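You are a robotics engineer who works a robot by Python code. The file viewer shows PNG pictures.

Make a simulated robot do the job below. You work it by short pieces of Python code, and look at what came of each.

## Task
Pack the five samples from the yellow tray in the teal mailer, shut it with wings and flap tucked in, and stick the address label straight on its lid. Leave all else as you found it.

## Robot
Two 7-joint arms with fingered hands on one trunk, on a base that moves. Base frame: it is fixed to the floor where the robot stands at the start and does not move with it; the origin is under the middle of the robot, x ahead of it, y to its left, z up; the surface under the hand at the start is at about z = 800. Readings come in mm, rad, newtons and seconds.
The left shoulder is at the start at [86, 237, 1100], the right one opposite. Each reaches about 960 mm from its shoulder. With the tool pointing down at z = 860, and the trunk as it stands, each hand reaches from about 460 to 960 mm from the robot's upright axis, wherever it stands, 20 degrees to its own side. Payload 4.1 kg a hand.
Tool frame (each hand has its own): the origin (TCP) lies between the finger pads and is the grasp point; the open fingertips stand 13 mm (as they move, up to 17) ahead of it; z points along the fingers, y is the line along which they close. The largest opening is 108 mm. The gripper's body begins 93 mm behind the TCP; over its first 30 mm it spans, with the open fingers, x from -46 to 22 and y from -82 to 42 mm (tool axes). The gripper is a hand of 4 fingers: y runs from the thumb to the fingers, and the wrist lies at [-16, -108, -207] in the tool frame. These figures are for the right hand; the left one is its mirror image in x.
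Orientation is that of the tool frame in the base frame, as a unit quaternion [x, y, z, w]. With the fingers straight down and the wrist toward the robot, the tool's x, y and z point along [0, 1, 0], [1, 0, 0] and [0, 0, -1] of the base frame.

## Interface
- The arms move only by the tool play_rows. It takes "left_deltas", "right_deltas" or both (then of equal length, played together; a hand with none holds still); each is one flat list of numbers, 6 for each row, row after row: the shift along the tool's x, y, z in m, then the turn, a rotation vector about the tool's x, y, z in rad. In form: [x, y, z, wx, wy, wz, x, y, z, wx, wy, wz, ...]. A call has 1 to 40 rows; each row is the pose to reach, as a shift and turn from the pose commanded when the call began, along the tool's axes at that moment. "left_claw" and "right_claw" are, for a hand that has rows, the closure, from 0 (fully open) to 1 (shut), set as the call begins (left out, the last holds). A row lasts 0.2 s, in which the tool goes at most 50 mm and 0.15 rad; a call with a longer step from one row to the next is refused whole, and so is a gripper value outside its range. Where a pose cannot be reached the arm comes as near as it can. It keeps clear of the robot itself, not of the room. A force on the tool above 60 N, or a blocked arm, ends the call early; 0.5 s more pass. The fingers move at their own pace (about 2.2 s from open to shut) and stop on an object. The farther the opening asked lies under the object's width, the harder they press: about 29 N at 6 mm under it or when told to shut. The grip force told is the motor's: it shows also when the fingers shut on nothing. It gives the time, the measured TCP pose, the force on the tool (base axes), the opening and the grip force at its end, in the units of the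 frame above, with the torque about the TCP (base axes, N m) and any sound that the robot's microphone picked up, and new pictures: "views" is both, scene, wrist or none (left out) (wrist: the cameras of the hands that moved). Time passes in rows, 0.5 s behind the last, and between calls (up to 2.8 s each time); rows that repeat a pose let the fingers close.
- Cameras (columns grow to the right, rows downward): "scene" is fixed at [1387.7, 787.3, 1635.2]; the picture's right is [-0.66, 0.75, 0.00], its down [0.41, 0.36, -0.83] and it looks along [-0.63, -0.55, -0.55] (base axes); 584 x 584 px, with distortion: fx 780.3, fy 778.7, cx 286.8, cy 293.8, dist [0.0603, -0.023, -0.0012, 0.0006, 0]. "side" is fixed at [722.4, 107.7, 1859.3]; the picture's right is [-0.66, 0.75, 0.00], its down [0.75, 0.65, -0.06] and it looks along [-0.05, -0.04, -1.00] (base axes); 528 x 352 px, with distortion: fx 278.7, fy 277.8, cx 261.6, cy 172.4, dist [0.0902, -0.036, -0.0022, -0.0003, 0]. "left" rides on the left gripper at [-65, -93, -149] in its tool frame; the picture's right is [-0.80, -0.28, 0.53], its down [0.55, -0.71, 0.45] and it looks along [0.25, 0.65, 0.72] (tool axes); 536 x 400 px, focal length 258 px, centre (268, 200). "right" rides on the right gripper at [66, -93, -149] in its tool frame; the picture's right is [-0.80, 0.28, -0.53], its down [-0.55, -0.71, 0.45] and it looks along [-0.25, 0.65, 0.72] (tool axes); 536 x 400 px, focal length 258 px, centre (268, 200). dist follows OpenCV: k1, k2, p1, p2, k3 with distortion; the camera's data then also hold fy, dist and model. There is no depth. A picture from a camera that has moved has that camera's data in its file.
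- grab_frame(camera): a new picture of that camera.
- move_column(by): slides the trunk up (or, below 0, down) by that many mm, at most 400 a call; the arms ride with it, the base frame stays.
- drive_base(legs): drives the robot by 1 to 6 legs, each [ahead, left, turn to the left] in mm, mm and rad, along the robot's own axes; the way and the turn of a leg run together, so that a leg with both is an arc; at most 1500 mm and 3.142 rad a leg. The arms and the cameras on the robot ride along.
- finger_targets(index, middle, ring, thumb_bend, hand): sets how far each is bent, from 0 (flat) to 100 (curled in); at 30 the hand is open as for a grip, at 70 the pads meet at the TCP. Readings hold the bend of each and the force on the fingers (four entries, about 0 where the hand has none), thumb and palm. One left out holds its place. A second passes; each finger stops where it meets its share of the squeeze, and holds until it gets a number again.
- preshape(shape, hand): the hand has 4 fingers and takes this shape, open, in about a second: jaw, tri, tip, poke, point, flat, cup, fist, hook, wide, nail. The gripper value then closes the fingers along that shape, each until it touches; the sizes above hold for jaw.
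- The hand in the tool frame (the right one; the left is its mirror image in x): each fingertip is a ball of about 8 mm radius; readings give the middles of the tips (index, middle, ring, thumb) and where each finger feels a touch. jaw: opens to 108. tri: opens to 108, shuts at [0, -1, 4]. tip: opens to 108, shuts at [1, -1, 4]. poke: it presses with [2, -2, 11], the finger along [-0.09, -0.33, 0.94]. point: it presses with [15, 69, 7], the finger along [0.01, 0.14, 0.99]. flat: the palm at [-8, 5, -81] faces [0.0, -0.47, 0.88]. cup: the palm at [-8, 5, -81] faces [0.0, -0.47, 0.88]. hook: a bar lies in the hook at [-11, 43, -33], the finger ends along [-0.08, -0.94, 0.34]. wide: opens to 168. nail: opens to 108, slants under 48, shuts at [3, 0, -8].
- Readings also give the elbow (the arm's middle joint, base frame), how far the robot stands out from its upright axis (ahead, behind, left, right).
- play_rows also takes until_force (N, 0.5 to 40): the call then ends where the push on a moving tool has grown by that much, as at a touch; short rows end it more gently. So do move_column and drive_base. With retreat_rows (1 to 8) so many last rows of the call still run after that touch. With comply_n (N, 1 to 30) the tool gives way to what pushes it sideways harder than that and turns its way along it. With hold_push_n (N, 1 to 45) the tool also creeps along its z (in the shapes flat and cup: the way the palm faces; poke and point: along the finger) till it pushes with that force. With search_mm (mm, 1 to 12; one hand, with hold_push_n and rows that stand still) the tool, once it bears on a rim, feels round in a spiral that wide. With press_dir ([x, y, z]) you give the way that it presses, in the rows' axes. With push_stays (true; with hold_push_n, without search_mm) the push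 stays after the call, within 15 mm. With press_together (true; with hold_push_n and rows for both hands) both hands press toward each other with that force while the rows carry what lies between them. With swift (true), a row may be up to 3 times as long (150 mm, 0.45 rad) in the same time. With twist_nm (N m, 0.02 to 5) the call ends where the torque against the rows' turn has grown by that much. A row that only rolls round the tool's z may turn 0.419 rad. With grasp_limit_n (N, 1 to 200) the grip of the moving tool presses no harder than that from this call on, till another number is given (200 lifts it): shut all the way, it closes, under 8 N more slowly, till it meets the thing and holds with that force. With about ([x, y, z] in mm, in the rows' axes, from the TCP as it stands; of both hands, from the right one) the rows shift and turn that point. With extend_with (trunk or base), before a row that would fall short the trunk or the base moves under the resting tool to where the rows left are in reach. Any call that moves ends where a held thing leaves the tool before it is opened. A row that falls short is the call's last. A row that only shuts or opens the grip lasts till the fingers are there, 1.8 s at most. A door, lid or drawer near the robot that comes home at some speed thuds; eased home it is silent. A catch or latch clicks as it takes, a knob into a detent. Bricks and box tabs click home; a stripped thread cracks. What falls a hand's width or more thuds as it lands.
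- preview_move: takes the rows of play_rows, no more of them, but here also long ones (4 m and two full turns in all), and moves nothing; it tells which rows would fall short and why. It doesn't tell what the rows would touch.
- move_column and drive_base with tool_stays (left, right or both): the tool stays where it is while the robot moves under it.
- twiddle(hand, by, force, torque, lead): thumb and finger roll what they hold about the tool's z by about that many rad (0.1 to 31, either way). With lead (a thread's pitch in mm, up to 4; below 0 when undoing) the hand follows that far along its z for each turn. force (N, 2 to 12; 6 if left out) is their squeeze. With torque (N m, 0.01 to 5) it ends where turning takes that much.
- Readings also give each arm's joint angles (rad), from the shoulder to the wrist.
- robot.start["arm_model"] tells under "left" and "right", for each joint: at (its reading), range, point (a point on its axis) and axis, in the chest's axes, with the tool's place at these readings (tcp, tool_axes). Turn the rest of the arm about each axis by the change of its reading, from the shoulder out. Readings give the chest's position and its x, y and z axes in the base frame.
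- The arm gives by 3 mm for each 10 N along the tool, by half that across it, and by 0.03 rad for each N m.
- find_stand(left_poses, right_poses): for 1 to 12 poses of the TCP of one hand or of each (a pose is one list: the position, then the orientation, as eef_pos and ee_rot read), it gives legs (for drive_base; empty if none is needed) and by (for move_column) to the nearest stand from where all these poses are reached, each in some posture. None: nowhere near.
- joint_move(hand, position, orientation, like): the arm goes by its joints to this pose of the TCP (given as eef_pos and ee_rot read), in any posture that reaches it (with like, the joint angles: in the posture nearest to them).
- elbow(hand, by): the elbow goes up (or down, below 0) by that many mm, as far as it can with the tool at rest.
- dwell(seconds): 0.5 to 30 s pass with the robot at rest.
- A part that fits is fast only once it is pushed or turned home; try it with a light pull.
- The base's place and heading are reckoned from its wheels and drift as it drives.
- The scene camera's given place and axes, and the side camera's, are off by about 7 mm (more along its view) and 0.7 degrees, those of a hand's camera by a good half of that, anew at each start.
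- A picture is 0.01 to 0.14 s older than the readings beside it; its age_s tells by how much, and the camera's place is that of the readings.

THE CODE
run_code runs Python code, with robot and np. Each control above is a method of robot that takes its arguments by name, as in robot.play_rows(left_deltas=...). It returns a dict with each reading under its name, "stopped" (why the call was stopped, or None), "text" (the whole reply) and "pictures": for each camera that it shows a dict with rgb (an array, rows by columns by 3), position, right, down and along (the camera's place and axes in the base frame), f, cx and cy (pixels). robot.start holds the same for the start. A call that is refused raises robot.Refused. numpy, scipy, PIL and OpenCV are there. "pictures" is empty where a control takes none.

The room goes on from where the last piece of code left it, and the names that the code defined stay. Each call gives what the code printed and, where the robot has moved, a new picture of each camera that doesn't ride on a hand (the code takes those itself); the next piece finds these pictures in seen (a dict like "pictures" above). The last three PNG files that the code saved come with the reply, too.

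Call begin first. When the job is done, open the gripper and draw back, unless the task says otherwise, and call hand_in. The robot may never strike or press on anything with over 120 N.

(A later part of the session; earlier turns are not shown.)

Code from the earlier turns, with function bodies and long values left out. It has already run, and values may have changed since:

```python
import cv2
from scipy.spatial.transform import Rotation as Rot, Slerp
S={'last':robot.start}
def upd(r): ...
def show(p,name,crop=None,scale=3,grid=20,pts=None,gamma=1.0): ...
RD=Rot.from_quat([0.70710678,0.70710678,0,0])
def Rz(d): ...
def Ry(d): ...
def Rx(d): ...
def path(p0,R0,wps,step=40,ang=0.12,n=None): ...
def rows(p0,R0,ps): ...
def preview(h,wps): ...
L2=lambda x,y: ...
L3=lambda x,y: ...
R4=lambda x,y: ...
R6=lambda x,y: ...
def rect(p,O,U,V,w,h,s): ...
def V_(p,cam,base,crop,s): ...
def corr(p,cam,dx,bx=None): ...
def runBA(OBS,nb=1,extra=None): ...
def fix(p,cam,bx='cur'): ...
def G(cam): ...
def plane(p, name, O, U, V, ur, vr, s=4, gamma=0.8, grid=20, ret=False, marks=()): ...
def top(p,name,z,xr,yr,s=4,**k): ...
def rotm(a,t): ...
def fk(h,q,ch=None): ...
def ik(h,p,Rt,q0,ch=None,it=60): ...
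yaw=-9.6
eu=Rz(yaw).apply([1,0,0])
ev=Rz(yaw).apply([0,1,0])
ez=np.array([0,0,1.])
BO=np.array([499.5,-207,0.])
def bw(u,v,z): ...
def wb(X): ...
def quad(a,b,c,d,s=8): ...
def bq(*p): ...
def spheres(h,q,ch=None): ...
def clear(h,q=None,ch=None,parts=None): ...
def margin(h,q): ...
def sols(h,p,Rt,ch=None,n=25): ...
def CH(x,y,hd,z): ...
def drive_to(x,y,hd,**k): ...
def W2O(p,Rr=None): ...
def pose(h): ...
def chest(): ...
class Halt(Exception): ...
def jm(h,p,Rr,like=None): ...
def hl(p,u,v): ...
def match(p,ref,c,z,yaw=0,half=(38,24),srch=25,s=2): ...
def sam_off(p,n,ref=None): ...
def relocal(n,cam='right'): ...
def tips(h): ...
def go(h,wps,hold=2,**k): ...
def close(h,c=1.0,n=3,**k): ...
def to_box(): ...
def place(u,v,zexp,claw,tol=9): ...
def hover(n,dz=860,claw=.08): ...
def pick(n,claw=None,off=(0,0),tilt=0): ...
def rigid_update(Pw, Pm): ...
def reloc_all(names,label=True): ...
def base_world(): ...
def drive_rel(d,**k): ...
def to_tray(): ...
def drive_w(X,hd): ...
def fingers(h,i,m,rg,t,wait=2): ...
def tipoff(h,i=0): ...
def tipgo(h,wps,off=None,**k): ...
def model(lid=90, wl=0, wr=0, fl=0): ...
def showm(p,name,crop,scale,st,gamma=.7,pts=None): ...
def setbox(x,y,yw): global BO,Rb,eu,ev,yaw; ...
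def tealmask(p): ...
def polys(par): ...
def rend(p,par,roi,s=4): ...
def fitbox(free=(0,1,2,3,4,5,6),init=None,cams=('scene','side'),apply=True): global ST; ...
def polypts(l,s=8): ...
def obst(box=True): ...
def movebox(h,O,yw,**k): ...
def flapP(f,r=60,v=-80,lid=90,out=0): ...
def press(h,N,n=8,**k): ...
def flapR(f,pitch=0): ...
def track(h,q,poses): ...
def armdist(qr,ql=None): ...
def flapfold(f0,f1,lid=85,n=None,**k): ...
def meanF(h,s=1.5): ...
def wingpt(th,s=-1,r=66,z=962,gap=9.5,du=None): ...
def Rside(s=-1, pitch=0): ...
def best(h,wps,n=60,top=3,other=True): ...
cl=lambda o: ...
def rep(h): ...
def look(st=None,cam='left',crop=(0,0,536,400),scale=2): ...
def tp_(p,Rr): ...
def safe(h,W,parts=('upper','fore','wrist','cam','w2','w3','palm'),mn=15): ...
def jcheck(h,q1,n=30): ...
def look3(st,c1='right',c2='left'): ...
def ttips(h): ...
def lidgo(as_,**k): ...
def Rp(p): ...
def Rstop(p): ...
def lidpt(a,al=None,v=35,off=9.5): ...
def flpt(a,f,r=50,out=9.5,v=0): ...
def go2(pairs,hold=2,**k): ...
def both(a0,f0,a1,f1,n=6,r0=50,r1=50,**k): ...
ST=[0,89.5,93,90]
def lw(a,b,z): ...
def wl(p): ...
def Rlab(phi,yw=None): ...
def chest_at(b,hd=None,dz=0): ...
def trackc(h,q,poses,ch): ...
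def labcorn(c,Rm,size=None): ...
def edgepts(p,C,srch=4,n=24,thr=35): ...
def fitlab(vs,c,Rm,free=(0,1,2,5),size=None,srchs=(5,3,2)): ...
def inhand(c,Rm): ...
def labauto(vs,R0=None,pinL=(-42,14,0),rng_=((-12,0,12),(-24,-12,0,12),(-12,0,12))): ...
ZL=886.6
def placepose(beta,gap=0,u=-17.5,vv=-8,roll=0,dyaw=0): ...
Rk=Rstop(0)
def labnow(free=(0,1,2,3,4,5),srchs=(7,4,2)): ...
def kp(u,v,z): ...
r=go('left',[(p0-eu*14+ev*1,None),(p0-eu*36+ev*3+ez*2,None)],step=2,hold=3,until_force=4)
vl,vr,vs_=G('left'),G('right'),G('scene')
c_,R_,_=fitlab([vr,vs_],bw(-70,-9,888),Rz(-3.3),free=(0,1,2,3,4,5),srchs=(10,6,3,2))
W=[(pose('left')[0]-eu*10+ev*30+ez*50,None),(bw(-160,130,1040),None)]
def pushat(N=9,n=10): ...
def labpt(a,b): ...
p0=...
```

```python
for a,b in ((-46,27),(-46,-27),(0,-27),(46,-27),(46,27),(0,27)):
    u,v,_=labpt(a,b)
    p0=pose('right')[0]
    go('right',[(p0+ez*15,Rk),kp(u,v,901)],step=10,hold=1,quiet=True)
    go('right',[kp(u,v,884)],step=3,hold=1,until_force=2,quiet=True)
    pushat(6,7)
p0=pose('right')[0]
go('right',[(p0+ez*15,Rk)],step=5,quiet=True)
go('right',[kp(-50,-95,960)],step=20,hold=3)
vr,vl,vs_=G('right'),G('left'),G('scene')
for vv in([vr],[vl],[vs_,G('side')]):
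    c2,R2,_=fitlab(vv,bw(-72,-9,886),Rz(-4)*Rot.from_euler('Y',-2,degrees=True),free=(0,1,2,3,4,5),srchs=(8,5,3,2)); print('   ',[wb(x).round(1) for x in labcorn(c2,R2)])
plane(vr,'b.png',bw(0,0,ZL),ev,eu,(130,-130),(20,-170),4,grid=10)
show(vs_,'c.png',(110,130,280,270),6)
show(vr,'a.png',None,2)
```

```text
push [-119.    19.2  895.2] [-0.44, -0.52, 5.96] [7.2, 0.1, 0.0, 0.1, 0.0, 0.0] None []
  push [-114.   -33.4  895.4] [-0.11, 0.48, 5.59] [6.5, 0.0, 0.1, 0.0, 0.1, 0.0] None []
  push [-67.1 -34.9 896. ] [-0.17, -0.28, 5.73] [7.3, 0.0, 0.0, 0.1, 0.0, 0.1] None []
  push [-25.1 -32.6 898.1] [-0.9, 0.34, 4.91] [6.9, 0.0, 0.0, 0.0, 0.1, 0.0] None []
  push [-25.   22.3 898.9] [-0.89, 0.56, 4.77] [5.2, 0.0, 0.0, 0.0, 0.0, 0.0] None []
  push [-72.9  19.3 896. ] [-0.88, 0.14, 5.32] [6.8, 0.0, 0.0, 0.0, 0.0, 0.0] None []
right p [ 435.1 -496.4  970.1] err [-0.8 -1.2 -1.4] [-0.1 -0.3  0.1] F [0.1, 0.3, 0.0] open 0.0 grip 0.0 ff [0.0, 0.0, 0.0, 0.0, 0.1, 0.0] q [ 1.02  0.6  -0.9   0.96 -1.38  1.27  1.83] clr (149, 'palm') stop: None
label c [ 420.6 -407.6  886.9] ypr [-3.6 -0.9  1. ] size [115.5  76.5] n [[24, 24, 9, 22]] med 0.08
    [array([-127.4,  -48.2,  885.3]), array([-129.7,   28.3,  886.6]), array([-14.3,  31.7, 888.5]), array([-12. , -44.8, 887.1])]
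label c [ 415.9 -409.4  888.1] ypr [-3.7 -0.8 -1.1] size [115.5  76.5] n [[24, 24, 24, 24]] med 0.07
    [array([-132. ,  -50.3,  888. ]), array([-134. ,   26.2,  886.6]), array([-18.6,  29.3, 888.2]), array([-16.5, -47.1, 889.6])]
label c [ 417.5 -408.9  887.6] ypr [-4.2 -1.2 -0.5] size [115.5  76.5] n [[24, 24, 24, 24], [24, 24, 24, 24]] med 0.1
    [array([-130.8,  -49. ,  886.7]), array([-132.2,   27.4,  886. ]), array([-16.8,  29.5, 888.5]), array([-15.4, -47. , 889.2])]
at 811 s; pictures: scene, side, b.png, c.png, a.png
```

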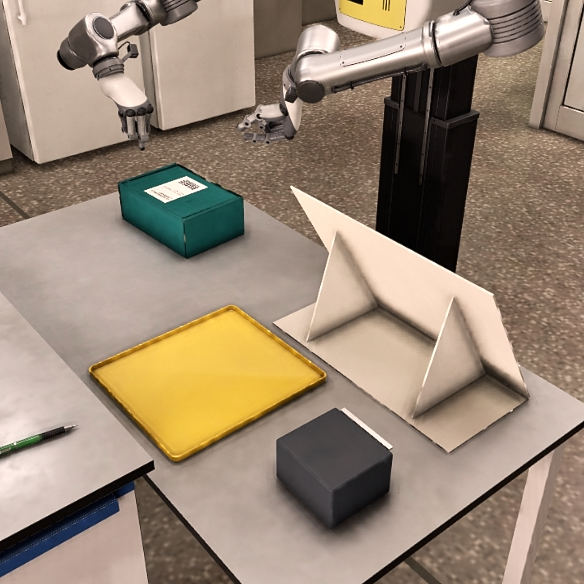

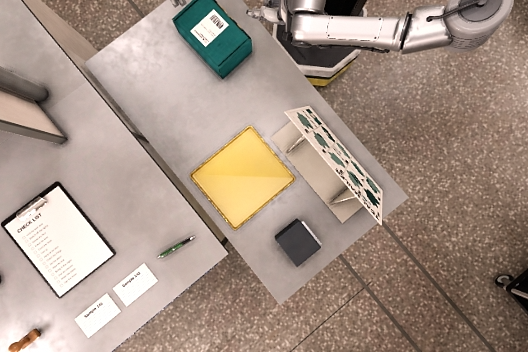

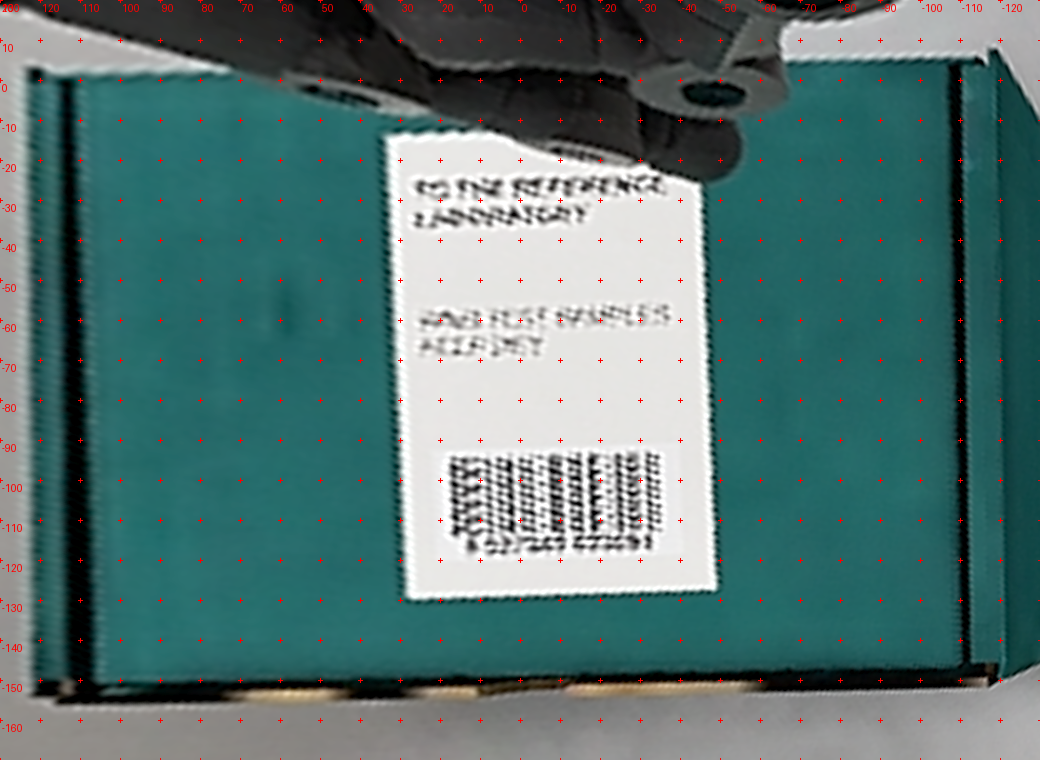

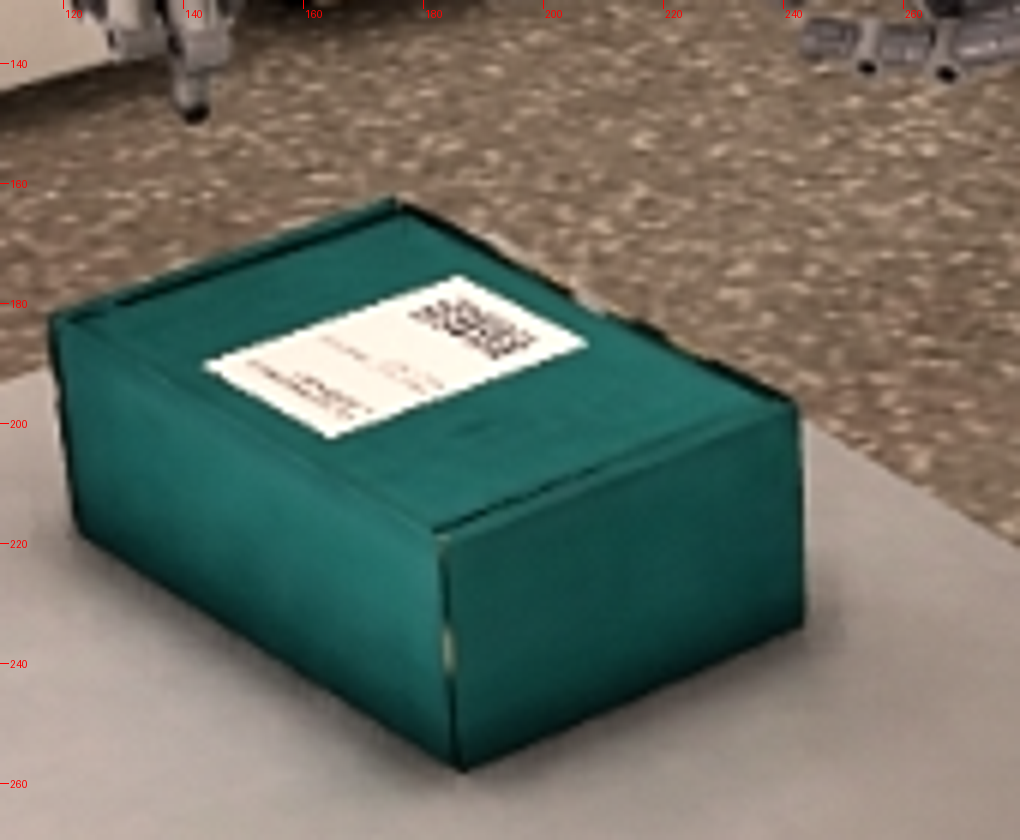

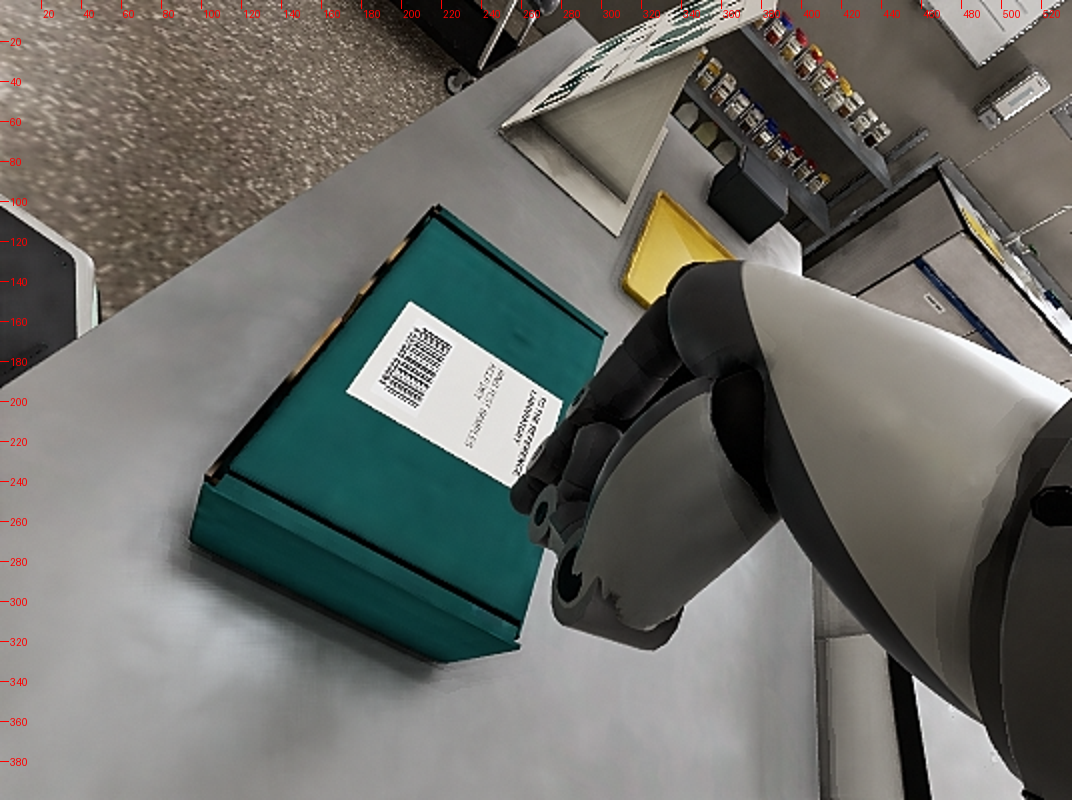

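```python
def relpose():
    vs=[G('scene'),G('side')]
    par=fitbox(free=(0,1,2))
    c2,R2,_=fitlab(vs+[],bw(-74,-9,887.6),Rz(yaw+1)*Rot.from_euler('Y',-1,degrees=True),free=(0,1,2,5),srchs=(6,4,2))
    print('  label in box',wb(c2).round(1),round(R2.as_euler('ZYX',degrees=True)[0]-yaw,1)); return c2,R2
cA,RA=relpose()
vl0=G('left')
u,v,_=wb(c_)
go('right',[kp(u,v,915),kp(u,v,900)],step=12,hold=1,quiet=True)
go('right',[kp(u,v,885)],step=2,hold=1,until_force=1.5,quiet=True)
pushat(2,6)
p0,R0=pose('right')
ps_=[(p0+ev*x,R0) for x in np.linspace(1,10,10)]+[(p0+ev*10,R0)]*3
r=upd(robot.play_rows(right_deltas=rows(p0,R0,ps_),hold_push_n=2,press_dir=[0,0,1])); print(r['right_mean force'],r['right_finger forces'],wb(tips('right')[0]))
p0=pose('right')[0]
go('right',[(p0+ez*15,Rk)],step=5,quiet=True)
go('right',[kp(-50,-95,960)],step=20,hold=3)
cB,RB_=relpose(); print((cB-cA).round(1))
vl1=G('left')
plane(vl0,'a.png',bw(0,0,ZL),ev,eu,(130,-130),(20,-170),3,grid=20)
plane(vl1,'b.png',bw(0,0,ZL),ev,eu,(130,-130),(20,-170),3,grid=20)
```

```text
fit x,y,yaw,lid,wl,wr,fl [ 491.9 -405.9   -5.3    0.    89.5   93.    90. ]
label c [ 417.5 -408.9  887.6] ypr [-4.5 -1.  -0. ] size [115.5  76.5] n [[24, 24, 24, 24], [24, 24, 24, 24]] med 0.12
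  label in box [-73.8  -9.7 887.6] 0.7
  push [-68.2  -5.6 898. ] [0.03, 0.16, 1.4] [2.0, 0.0, 0.1, 0.0, 0.1, 0.0] None []
[-0.45, -1.04, 2.9] [4.0, 0.0, 0.0, 0.1, 0.0, 0.1] [-70.49   0.44 898.3 ]
right p [ 436.  -494.2  973.4] err [0.1 0.9 1.9] [-0.2  0.  -0.2] F [-0.2, 0.3, -0.1] open 0.0 grip 0.0 ff [0.1, 0.0, 0.0, 0.0, 0.0, 0.0] q [ 1.03  0.6  -0.92  0.96 -1.37  1.26  1.84] clr (150, 'palm') stop: None
fit x,y,yaw,lid,wl,wr,fl [ 491.9 -405.9   -5.3    0.    89.5   93.    90. ]
label c [ 417.5 -408.9  887.6] ypr [-4.5 -1.   0. ] size [115.5  76.5] n [[24, 24, 24, 24], [24, 24, 24, 24]] med 0.12
  label in box [-73.8  -9.7 887.6] 0.7
[-0. -0. -0.]
at 823 s; pictures: scene, side, a.png, b.png
```

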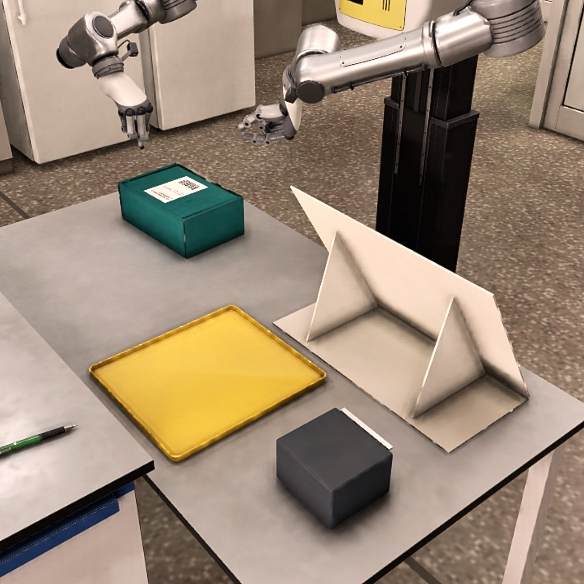

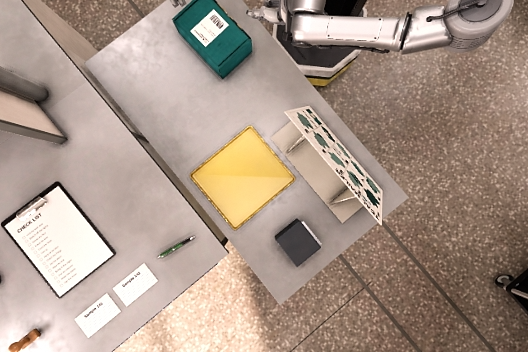

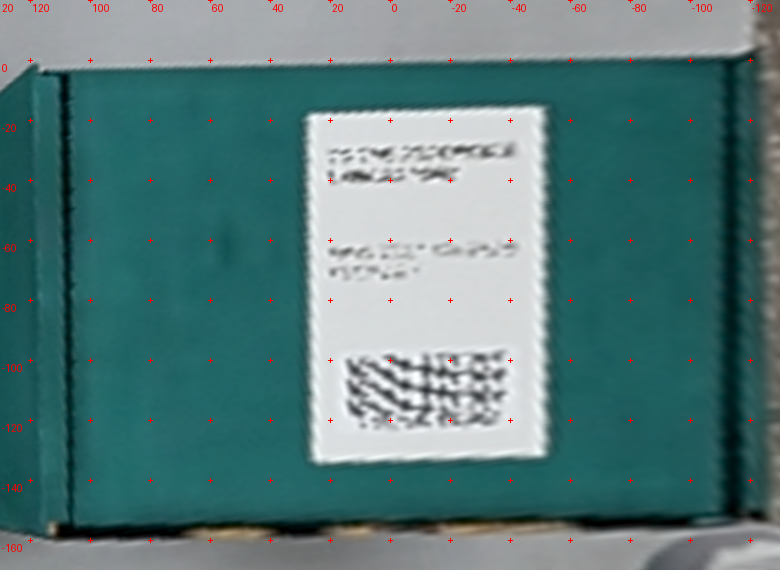

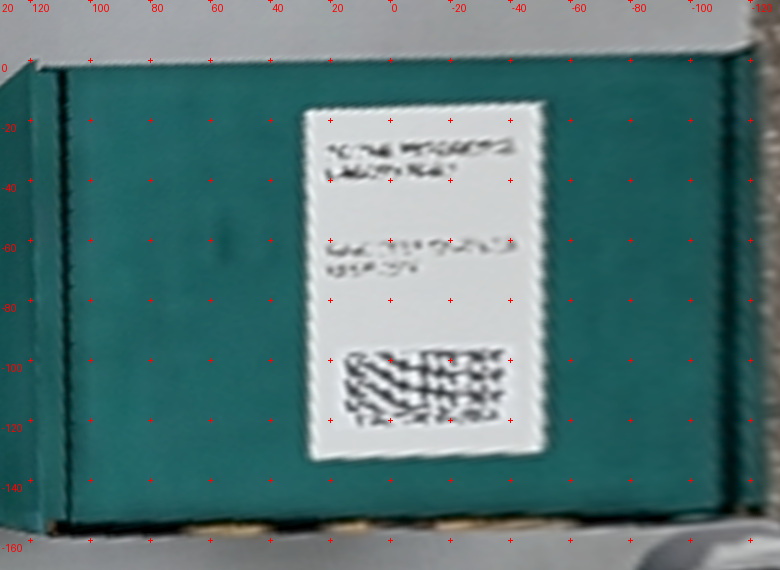

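```python
pts=[labpt(a,b) for a,b in((48,-26),(-48,-26),(-48,0),(48,0),(48,26),(-48,26))]
go('right',[kp(*pts[0][:2],915),kp(*pts[0][:2],900)],step=12,hold=1,quiet=True)
go('right',[kp(*pts[0][:2],885)],step=2,hold=1,until_force=1.5,quiet=True)
pushat(4,5)
for q_ in pts[1:]:
    p0,R0=pose('right'); tgt=kp(q_[0],q_[1],0)[0]; tgt[2]=p0[2]
    ps_=path(p0,R0,[(tgt,R0)],step=5)+[(tgt,R0)]
    r=upd(robot.play_rows(right_deltas=rows(p0,R0,ps_),hold_push_n=4,press_dir=[0,0,1])); print(r['right_wrist_force'],r['right_finger forces'],wb(tips('right')[0]).round(1),r['stopped'])
    par=fitbox(free=(0,1,2),apply=False)
    if r['stopped'] or np.hypot(par[0]-BO[0],par[1]-BO[1])>6: break
p0=pose('right')[0]
go('right',[(p0+ez*15,Rk)],step=5,quiet=True)
go('right',[kp(-60,-150,980)],step=20,hold=3)
cB,RB_=relpose()
Rpu=Rz(yaw-8.6)*RD
W=[(bw(-77,-165,960),Rpu),(bw(-77,-160,860),Rpu),(bw(-77,-132,860),Rpu),(bw(-85,75,860),Rz(-4.3)*Rpu)]
preview('right',W)
try: safe('right',W)
except Halt as e: print(e)
```

```text
  push [-22.4 -31.5 897.9] [0.19, -0.5, 3.62] [3.8, 0.0, 0.0, 0.1, 0.1, 0.0] None []
[1.1, 0.1, 5.5] [5.2, 0.0, 0.0, 0.0, 0.0, 0.0] [-116.   -31.1  895. ] None
fit x,y,yaw,lid,wl,wr,fl [ 491.9 -406.1   -5.3    0.    89.5   93.    90. ]
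[-1.2, -1.4, 6.2] [5.6, 0.1, 0.0, 0.0, 0.0, 0.1] [-119.5   -9.6  894.8] None
fit x,y,yaw,lid,wl,wr,fl [ 491.9 -406.2   -5.3    0.    89.5   93.    90. ]
[-1.5, -1.0, 6.0] [5.2, 0.0, 0.0, 0.1, 0.0, 0.0] [-24.1 -14.6 898.8] None
fit x,y,yaw,lid,wl,wr,fl [ 492.1 -405.5   -5.3    0.    89.5   93.    90. ]
[-0.1, -1.7, 5.6] [5.0, 0.0, 0.0, 0.0, 0.0, 0.0] [-22.3  12.8 900. ] None
fit x,y,yaw,lid,wl,wr,fl [ 492.1 -405.6   -5.4    0.    89.5   93.    90. ]
[1.6, 0.8, 2.2] [1.3, 0.0, 0.0, 0.0, 0.0, 0.0] [-121.3    8.6  895.7] None
fit x,y,yaw,lid,wl,wr,fl [ 492.  -406.3   -5.4    0.    89.5   93.    90. ]
right p [ 420.6 -549.5  990.5] err [-0.4 -0.4 -1. ] [ 0.3 -0.3 -0.2] F [-0.5, 0.6, -0.5] open 0.0 grip 0.0 ff [0.1, 0.0, 0.1, 0.0, 0.1, 0.0] q [ 1.01  0.73 -0.94  1.03 -1.28  1.28  1.8 ] clr (176, 'palm') stop: None
fit x,y,yaw,lid,wl,wr,fl [ 492.1 -405.9   -5.2    0.    89.5   93.    90. ]
label c [ 418.6 -408.7  887.8] ypr [-4.7 -1.   0. ] size [115.5  76.5] n [[24, 24, 24, 24], [24, 24, 24, 24]] med 0.11
  label in box [-72.9  -9.4 887.8] 0.5
every row is in reach
right fingertips at the last pose, as now bent (base frame): [[424.0, -287.0, 856.0], [418.0, -298.0, 910.0], [410.0, -314.0, 918.0], [422.0, -283.0, 903.0]]
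no track
at 851 s; pictures: scene, side
```

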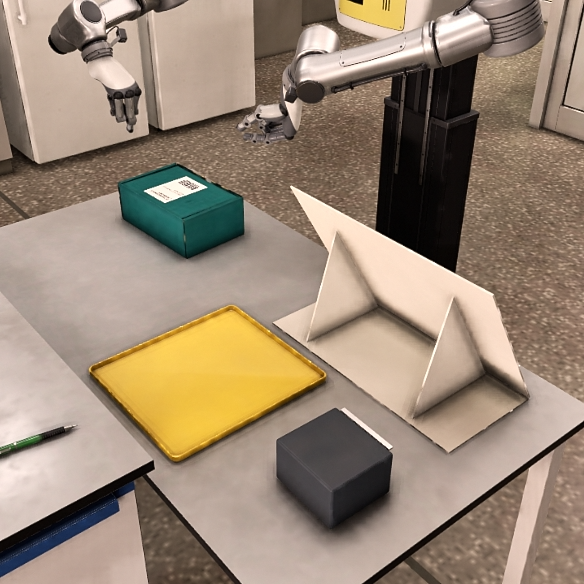

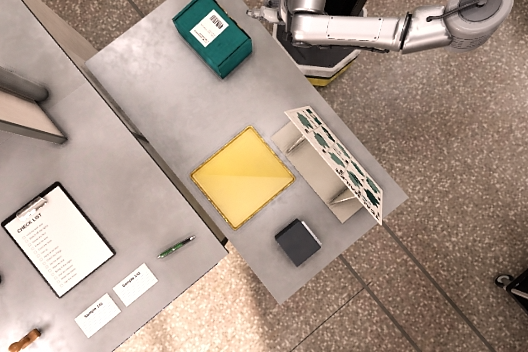

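```python
vl2=G('left')
def prof(v):
    a=plane(v,None,bw(0,0,ZL),ev,eu,(130,-130),(20,-170),4,ret=True).astype(float)
    lab=a.min(2); out=[]
    for cols in (slice(4*115,4*130),slice(4*155,4*170)):
        g=cv2.GaussianBlur(lab[:,cols].mean(1)[:,None],(0,0),2).ravel(); d=np.gradient(g)
        f=lambda lo,hi,s: round(20-(int(4*(20-lo))+np.argmax(s*d[int(4*(20-lo)):int(4*(20-hi))]))/4,2)
        out.append((f(10,-8,-1),f(-8,-30,1),f(-120,-140,-1)))
    return out
for v_ in(vl0,vl1,vl2): print(prof(v_))
plane(vl2,'b.png',bw(0,0,ZL),ev,eu,(130,-130),(20,-170),3,grid=20)
show(G('scene'),'c.png',(110,130,280,270),6)
```

```text
[(np.float64(-1.25), np.float64(-17.5), np.float64(-133.75)), (np.float64(-0.5), np.float64(-16.25), np.float64(-132.5))]
[(np.float64(0.0), np.float64(-16.25), np.float64(-132.5)), (np.float64(0.75), np.float64(-15.0), np.float64(-131.5))]
[(np.float64(1.0), np.float64(-15.5), np.float64(-131.75)), (np.float64(1.5), np.float64(-14.0), np.float64(-130.5))]
at 851 s; pictures: b.png, c.png
```

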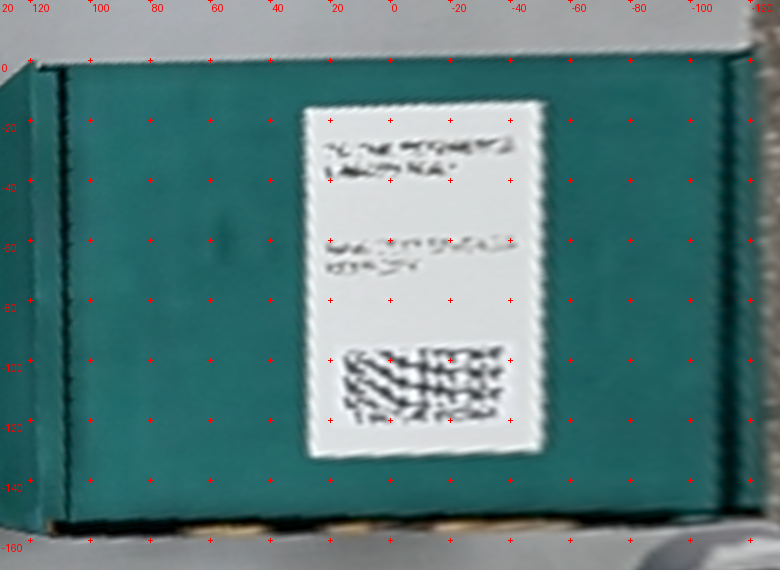

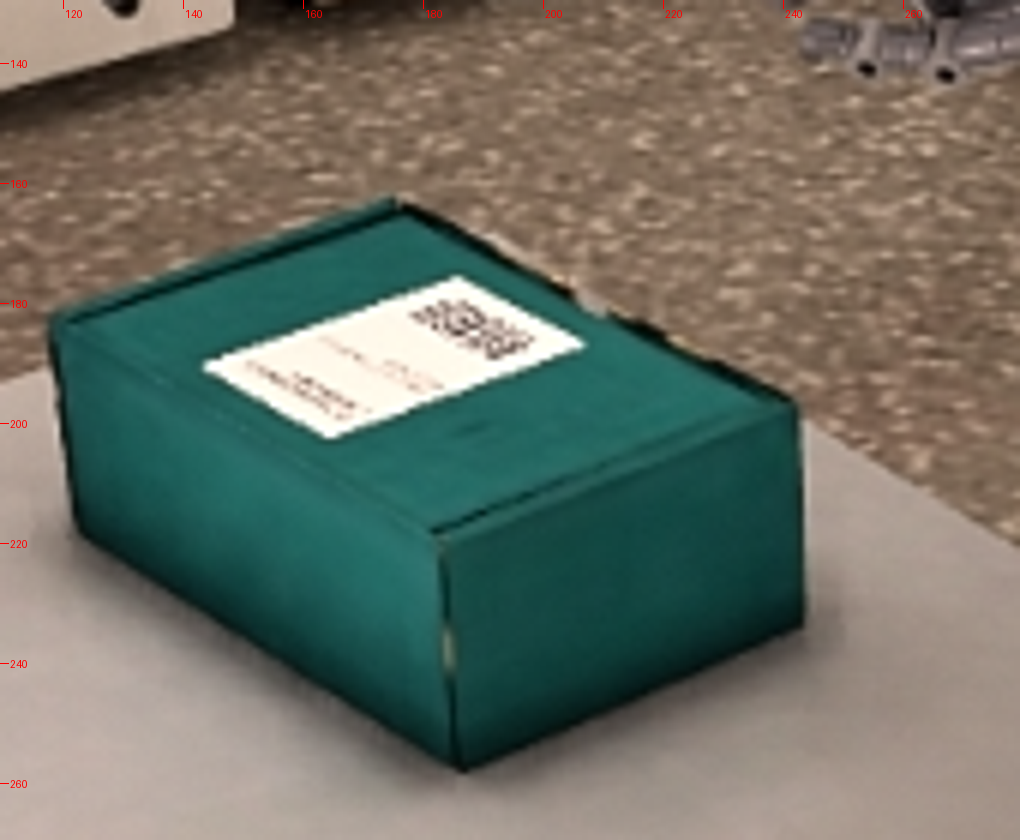

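```python
q0_,q1_=labpt(45,8),labpt(-40,8)
go('right',[kp(*q0_[:2],925),kp(*q0_[:2],900)],step=15,hold=1,quiet=True)
go('right',[kp(*q0_[:2],885)],step=2,hold=1,until_force=1.5,quiet=True)
pushat(6,5)
p0,R0=pose('right'); tgt=kp(q1_[0],q1_[1],0)[0]; tgt[2]=p0[2]
r=upd(robot.play_rows(right_deltas=rows(p0,R0,path(p0,R0,[(tgt,R0)],step=4)+[(tgt,R0)]),hold_push_n=6,press_dir=[0,0,1])); print(r['right_wrist_force'],r['right_finger forces'],wb(tips('right')[0]).round(1),r['stopped'])
p0=pose('right')[0]
go('right',[(p0+ez*15,Rk)],step=5,quiet=True)
go('right',[kp(-77,-170,1000)],step=20,hold=3)
cB,RB_=relpose()
upd(robot.preshape(shape='jaw',hand='right')); close('right',cl(66),n=5); print(S['last']['right_fingertips'])
Rpu=Rz(yaw-8.6)*RD
Wp=[(bw(-77,-170,1000),Rpu),(bw(-77,-160,860),Rpu),(bw(-77,-132,860),Rpu),(bw(-85,75,860),Rz(-4.3)*Rpu)]
preview('right',Wp)
t=best('right',Wp,n=50,top=4)
print(S['last']['right_joint angles'])
```

```text
push [-25.2   1.6 897.9] [-1.0, -0.78, 4.9] [5.6, 0.0, 0.0, 0.0, 0.0, 0.0] None []
[1.7, 0.7, 6.3] [5.8, 0.0, 0.1, 0.0, 0.0, 0.0] [-108.7    1.5  892.9] None
right p [ 403.  -567.6 1010.9] err [ 0.3 -0.1 -0.6] [-0.1  0.1 -0.2] F [0.4, 0.8, -0.4] open 0.0 grip 0.1 ff [0.0, 0.1, 0.0, 0.0, 0.1, 0.0] q [ 1.02  0.82 -0.97  1.12 -1.23  1.28  1.83] clr (202, 'palm') stop: None
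fit x,y,yaw,lid,wl,wr,fl [ 492.1 -406.2   -5.4    0.    89.5   93.    90. ]
label c [ 418.7 -408.6  888. ] ypr [-4.6 -1.   0. ] size [115.5  76.5] n [[24, 24, 24, 24], [24, 24, 24, 24]] med 0.11
  label in box [-72.9  -9.3 888. ] 0.8
right claw 0.38888888888888884 p [ 402.9 -567.5 1010.8] open 66.1 grip 0.0 ff [0.0, 0.1, 0.1, 0.0, 0.0, 0.0] F [-0.9, -0.5, 1.3] stop None
[[8.7, 41.0, 3.9], [-10.3, 39.3, 4.8], [-27.1, 41.5, -0.3], [-3.9, -41.7, 2.8]]
every row is in reach
right fingertips at the last pose, as now bent (base frame): [[465.0, -293.0, 856.0], [459.0, -310.0, 856.0], [456.0, -327.0, 860.0], [383.0, -282.0, 857.0]]
  m 0.54 (79, 'wrist') zmin 967 [ 0.92  0.87 -1.14  1.97  0.55 -1.38  1.4 ] [ 0.91  0.21 -1.32  1.44  0.27 -1.45  1.63] elbow [-351. -217. 1089.]
  m 0.52 (79, 'wrist') zmin 967 [ 1.48  0.97 -1.9   1.99  0.63 -1.01  1.87] [ 1.3   0.28 -1.84  1.51  0.62 -1.24  2.07] elbow [-283. -210. 1217.]
  m 0.52 (79, 'wrist') zmin 967 [ 1.29  0.98 -1.63  1.99  0.63 -1.14  1.71] [ 1.16  0.28 -1.66  1.49  0.51 -1.33  1.92] elbow [-302. -223. 1171.]
  m 0.52 (79, 'wrist') zmin 967 [ 1.33  0.98 -1.69  1.99  0.63 -1.11  1.74] [ 1.19  0.28 -1.7   1.5   0.54 -1.31  1.96] elbow [-297. -221. 1181.]
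[1.023, 0.817, -0.967, 1.122, -1.234, 1.281, 1.827]
at 869 s; pictures: scene, side
```

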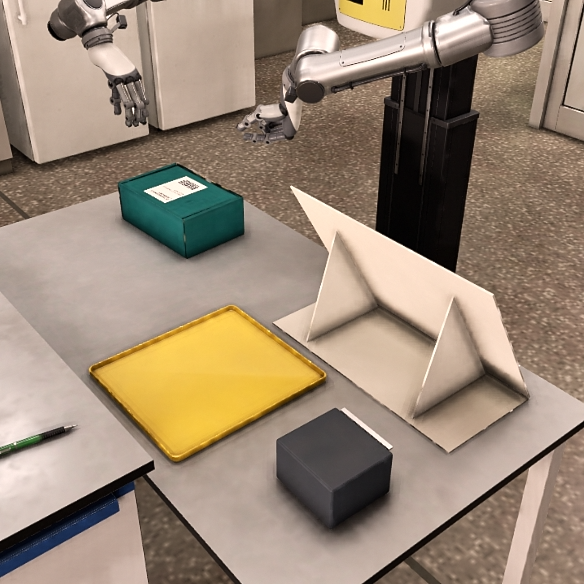

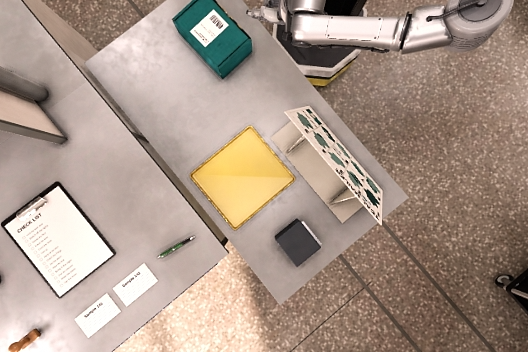

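```python
obst()
W=[(bw(-170,290,1180),None)]
safe('left',W); preview('left',W); go('left',W,step=25)
go('right',[(bw(-77,-190,1060),None)],step=25)
P=bw(-77,-190,1060)
q1,ok=ik('right',P,Rpu,[1.29,1.05,-1.55,2.0,0.63,-1.14,1.71]); print(q1,ok); jcheck('right',q1)
```

```text
pred clearance (168, 'cam') margin 0.58 [ 1.1   1.64 -1.24  1.9  -0.87  0.99 -0.42]
every row is in reach
left fingertips at the last pose, as now bent (base frame): [[346.0, -71.0, 1168.0], [322.0, -34.0, 1206.0], [307.0, -37.0, 1220.0], [358.0, -73.0, 1190.0]]
left p [ 353.1 -101.3 1180.5] err [3.2 0.3 0.5] [0. 0. 0.] F [-0.5, -0.6, 0.1] open 10.4 grip 0.0 ff [0.0, 0.0, 0.1, 0.1, 0.1, 0.1] q [ 1.07  1.65 -1.2   1.91 -0.88  0.99 -0.41] clr (237, 'palm') stop: None
right p [ 396.9 -589.4 1059.6] err [-0.8 -1.2 -0.4] [0. 0. 0.] F [0.1, 0.2, -0.2] open 66.1 grip 0.0 ff [0.0, 0.0, 0.0, 0.0, 0.1, 0.1] q [ 1.06  0.88 -0.94  1.16 -1.2   1.34  1.85] clr (255, 'palm') stop: None
[ 1.35  1.08 -1.56  2.05  0.75 -1.17  1.61] True
minclear (128, 'tcp') tcp range [ -81. -190. 1060.] [  27.  -39. 1238.]
at 873 s; pictures: scene, side
```

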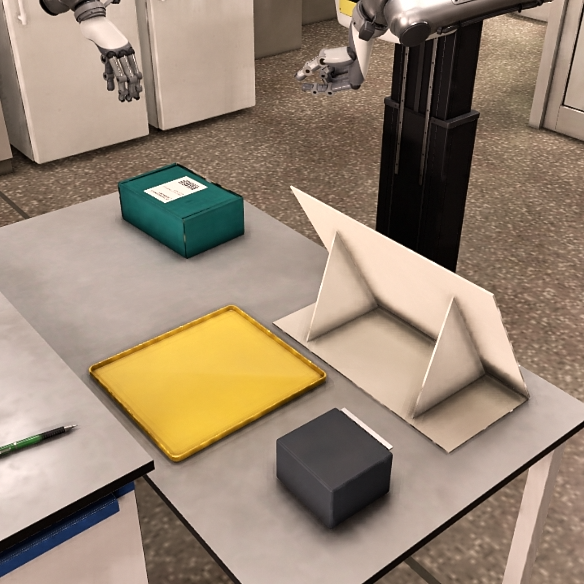

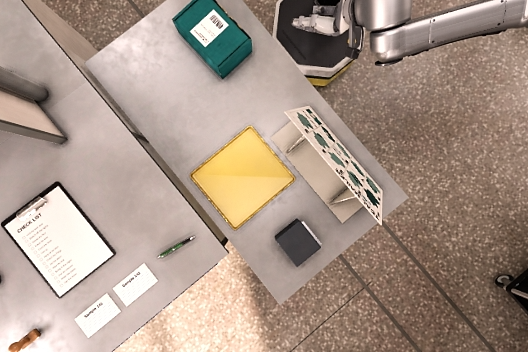

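```python
jm('right',P,Rpu,like=q1)
W=[(bw(-77,-160,930),Rpu),(bw(-77,-155,858),Rpu)]
safe('right',W); go('right',W,step=15,hold=3)
print(ttips('right'))
look3(ST)
```

```text
Traceback (most recent call last):
  File "code142", line 1, in <module>
    jm('right',P,Rpu,like=q1)
    ~~^^^^^^^^^^^^^^^^^^^^^^^
  File "code16", line 34, in jm
    r=upd(robot.joint_move(hand=h,position=[float(x) for x in po],orientation=[float(x) for x in Ro.as_quat()],**k))
          ~~~~~~~~~~~~~~~~^^^^^^^^^^^^^^^^^^^^^^^^^^^^^^^^^^^^^^^^^^^^^^^^^^^^^^^^^^^^^^^^^^^^^^^^^^^^^^^^^^^^^^^^^
Refused: it found no way there; nothing moved
at 873 s; pictures: scene, side
```

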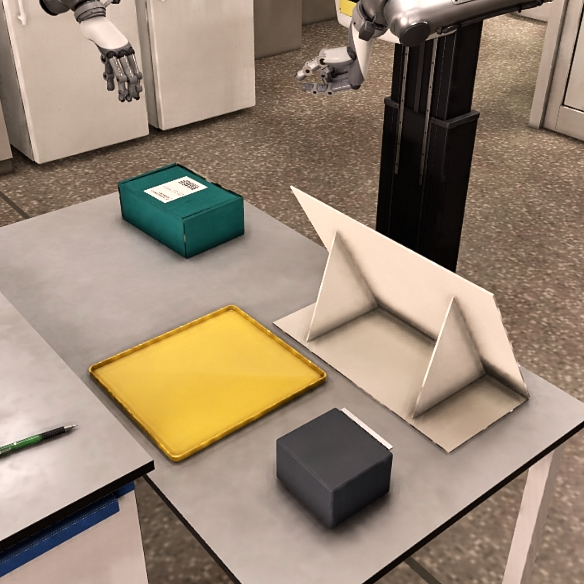

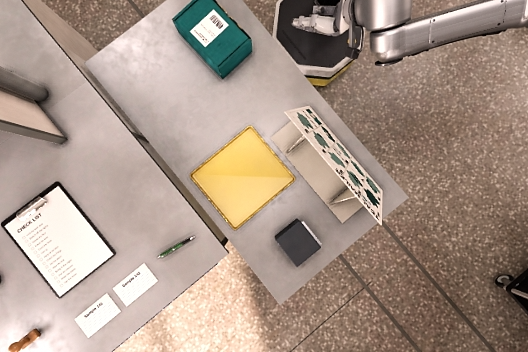

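```python
for pitch in (45,55,65):
    lead=12.6*np.sin(np.radians(pitch))+1.1*np.cos(np.radians(pitch))
    Rpu=Rz(-np.degrees(np.arctan(lead/82.7)))*Rside(-1,pitch)
    Wp=[(bw(-77,-190,1000),Rpu),(bw(-77,-160,856),Rpu),(bw(-77,-132,856),Rpu),(bw(-85,75,856),Rz(-4.3)*Rpu)]
    print(pitch); preview('right',Wp)
    try: safe('right',Wp[:3])
    except Halt as e: print(e)
    t=track('right',S['last']['right_joint angles'],path(*pose('right'),Wp,step=20))
    if t: print(t[-1],min(margin('right',x) for x in t),min(s[0][2]-s[1] for x in t for s in spheres('right',x)))
```

```text
45
every row is in reach
right fingertips at the last pose, as now bent (base frame): [[467.0, -291.0, 858.0], [463.0, -303.0, 845.0], [460.0, -317.0, 836.0], [385.0, -280.0, 850.0]]
pred clearance (62, 'palm') margin 0.06 [ 0.72  0.87 -1.37  1.38 -0.59 -0.05  2.79]
[ 0.99  0.54 -1.73  1.47 -0.31 -0.58  2.83] 0.06000000000000005 878.7334307692099
55
every row is in reach
right fingertips at the last pose, as now bent (base frame): [[467.0, -291.0, 857.0], [462.0, -305.0, 846.0], [459.0, -321.0, 840.0], [385.0, -281.0, 851.0]]
no track
65
every row is in reach
right fingertips at the last pose, as now bent (base frame): [[467.0, -291.0, 855.0], [462.0, -307.0, 848.0], [458.0, -324.0, 844.0], [385.0, -281.0, 851.0]]
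no track
at 873 s; pictures: scene, side
```

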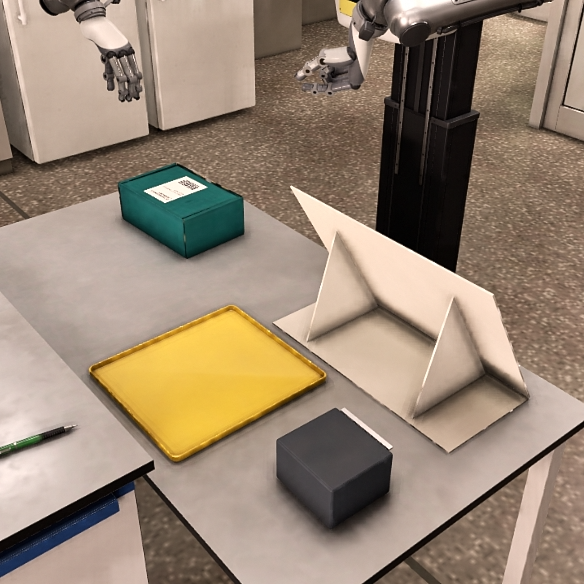

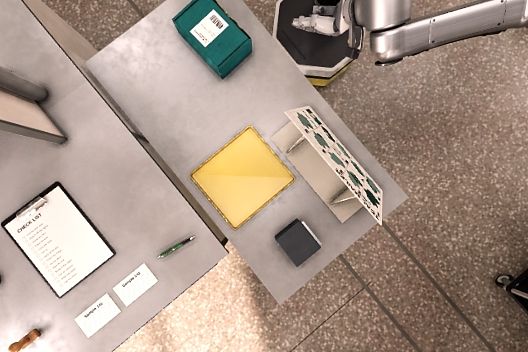

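```python
pitch=45
lead=12.6*np.sin(np.radians(pitch))+1.1*np.cos(np.radians(pitch))
Rpu=Rz(-np.degrees(np.arctan(lead/82.7)))*Rside(-1,pitch)
go('right',[(bw(-77,-190,1000),Rpu)],step=20,ang=.1,hold=3)
W=[(bw(-77,-165,900),Rpu),(bw(-77,-155,853),Rpu)]
safe('right',W); go('right',W,step=15,hold=3)
print(ttips('right'))
look3(ST)
```

```text
right p [ 399.2 -588.8  998.5] err [ 1.4 -0.6 -1.5] [-0.1 -0.1  0. ] F [-0.1, 0.2, 1.0] open 66.2 grip 0.2 ff [0.1, 0.0, 0.0, 0.0, 0.1, 0.1] q [ 1.02  1.2  -1.57  1.65 -0.58 -0.01  3.03] clr (195, 'palm') stop: None
pred clearance (83, 'palm') margin 0.06 [ 0.67  0.88 -1.3   1.35 -0.62  0.02  2.78]
right p [ 400.2 -552.2  853.1] err [-0.8  1.1  0.1] [-0.1 -0.1  0. ] F [0.2, -0.6, -0.3] open 66.2 grip 0.1 ff [0.1, 0.0, 0.0, 0.1, 0.1, 0.0] q [ 0.67  0.89 -1.32  1.42 -0.38 -0.04  2.54] clr (83, 'palm') stop: None
[array([ -36., -150.,  857.]), array([ -39., -162.,  843.]), array([ -39., -178.,  834.]), array([-119., -150.,  848.])]
at 880 s; pictures: scene, side, a.png, b.png, c.png
```

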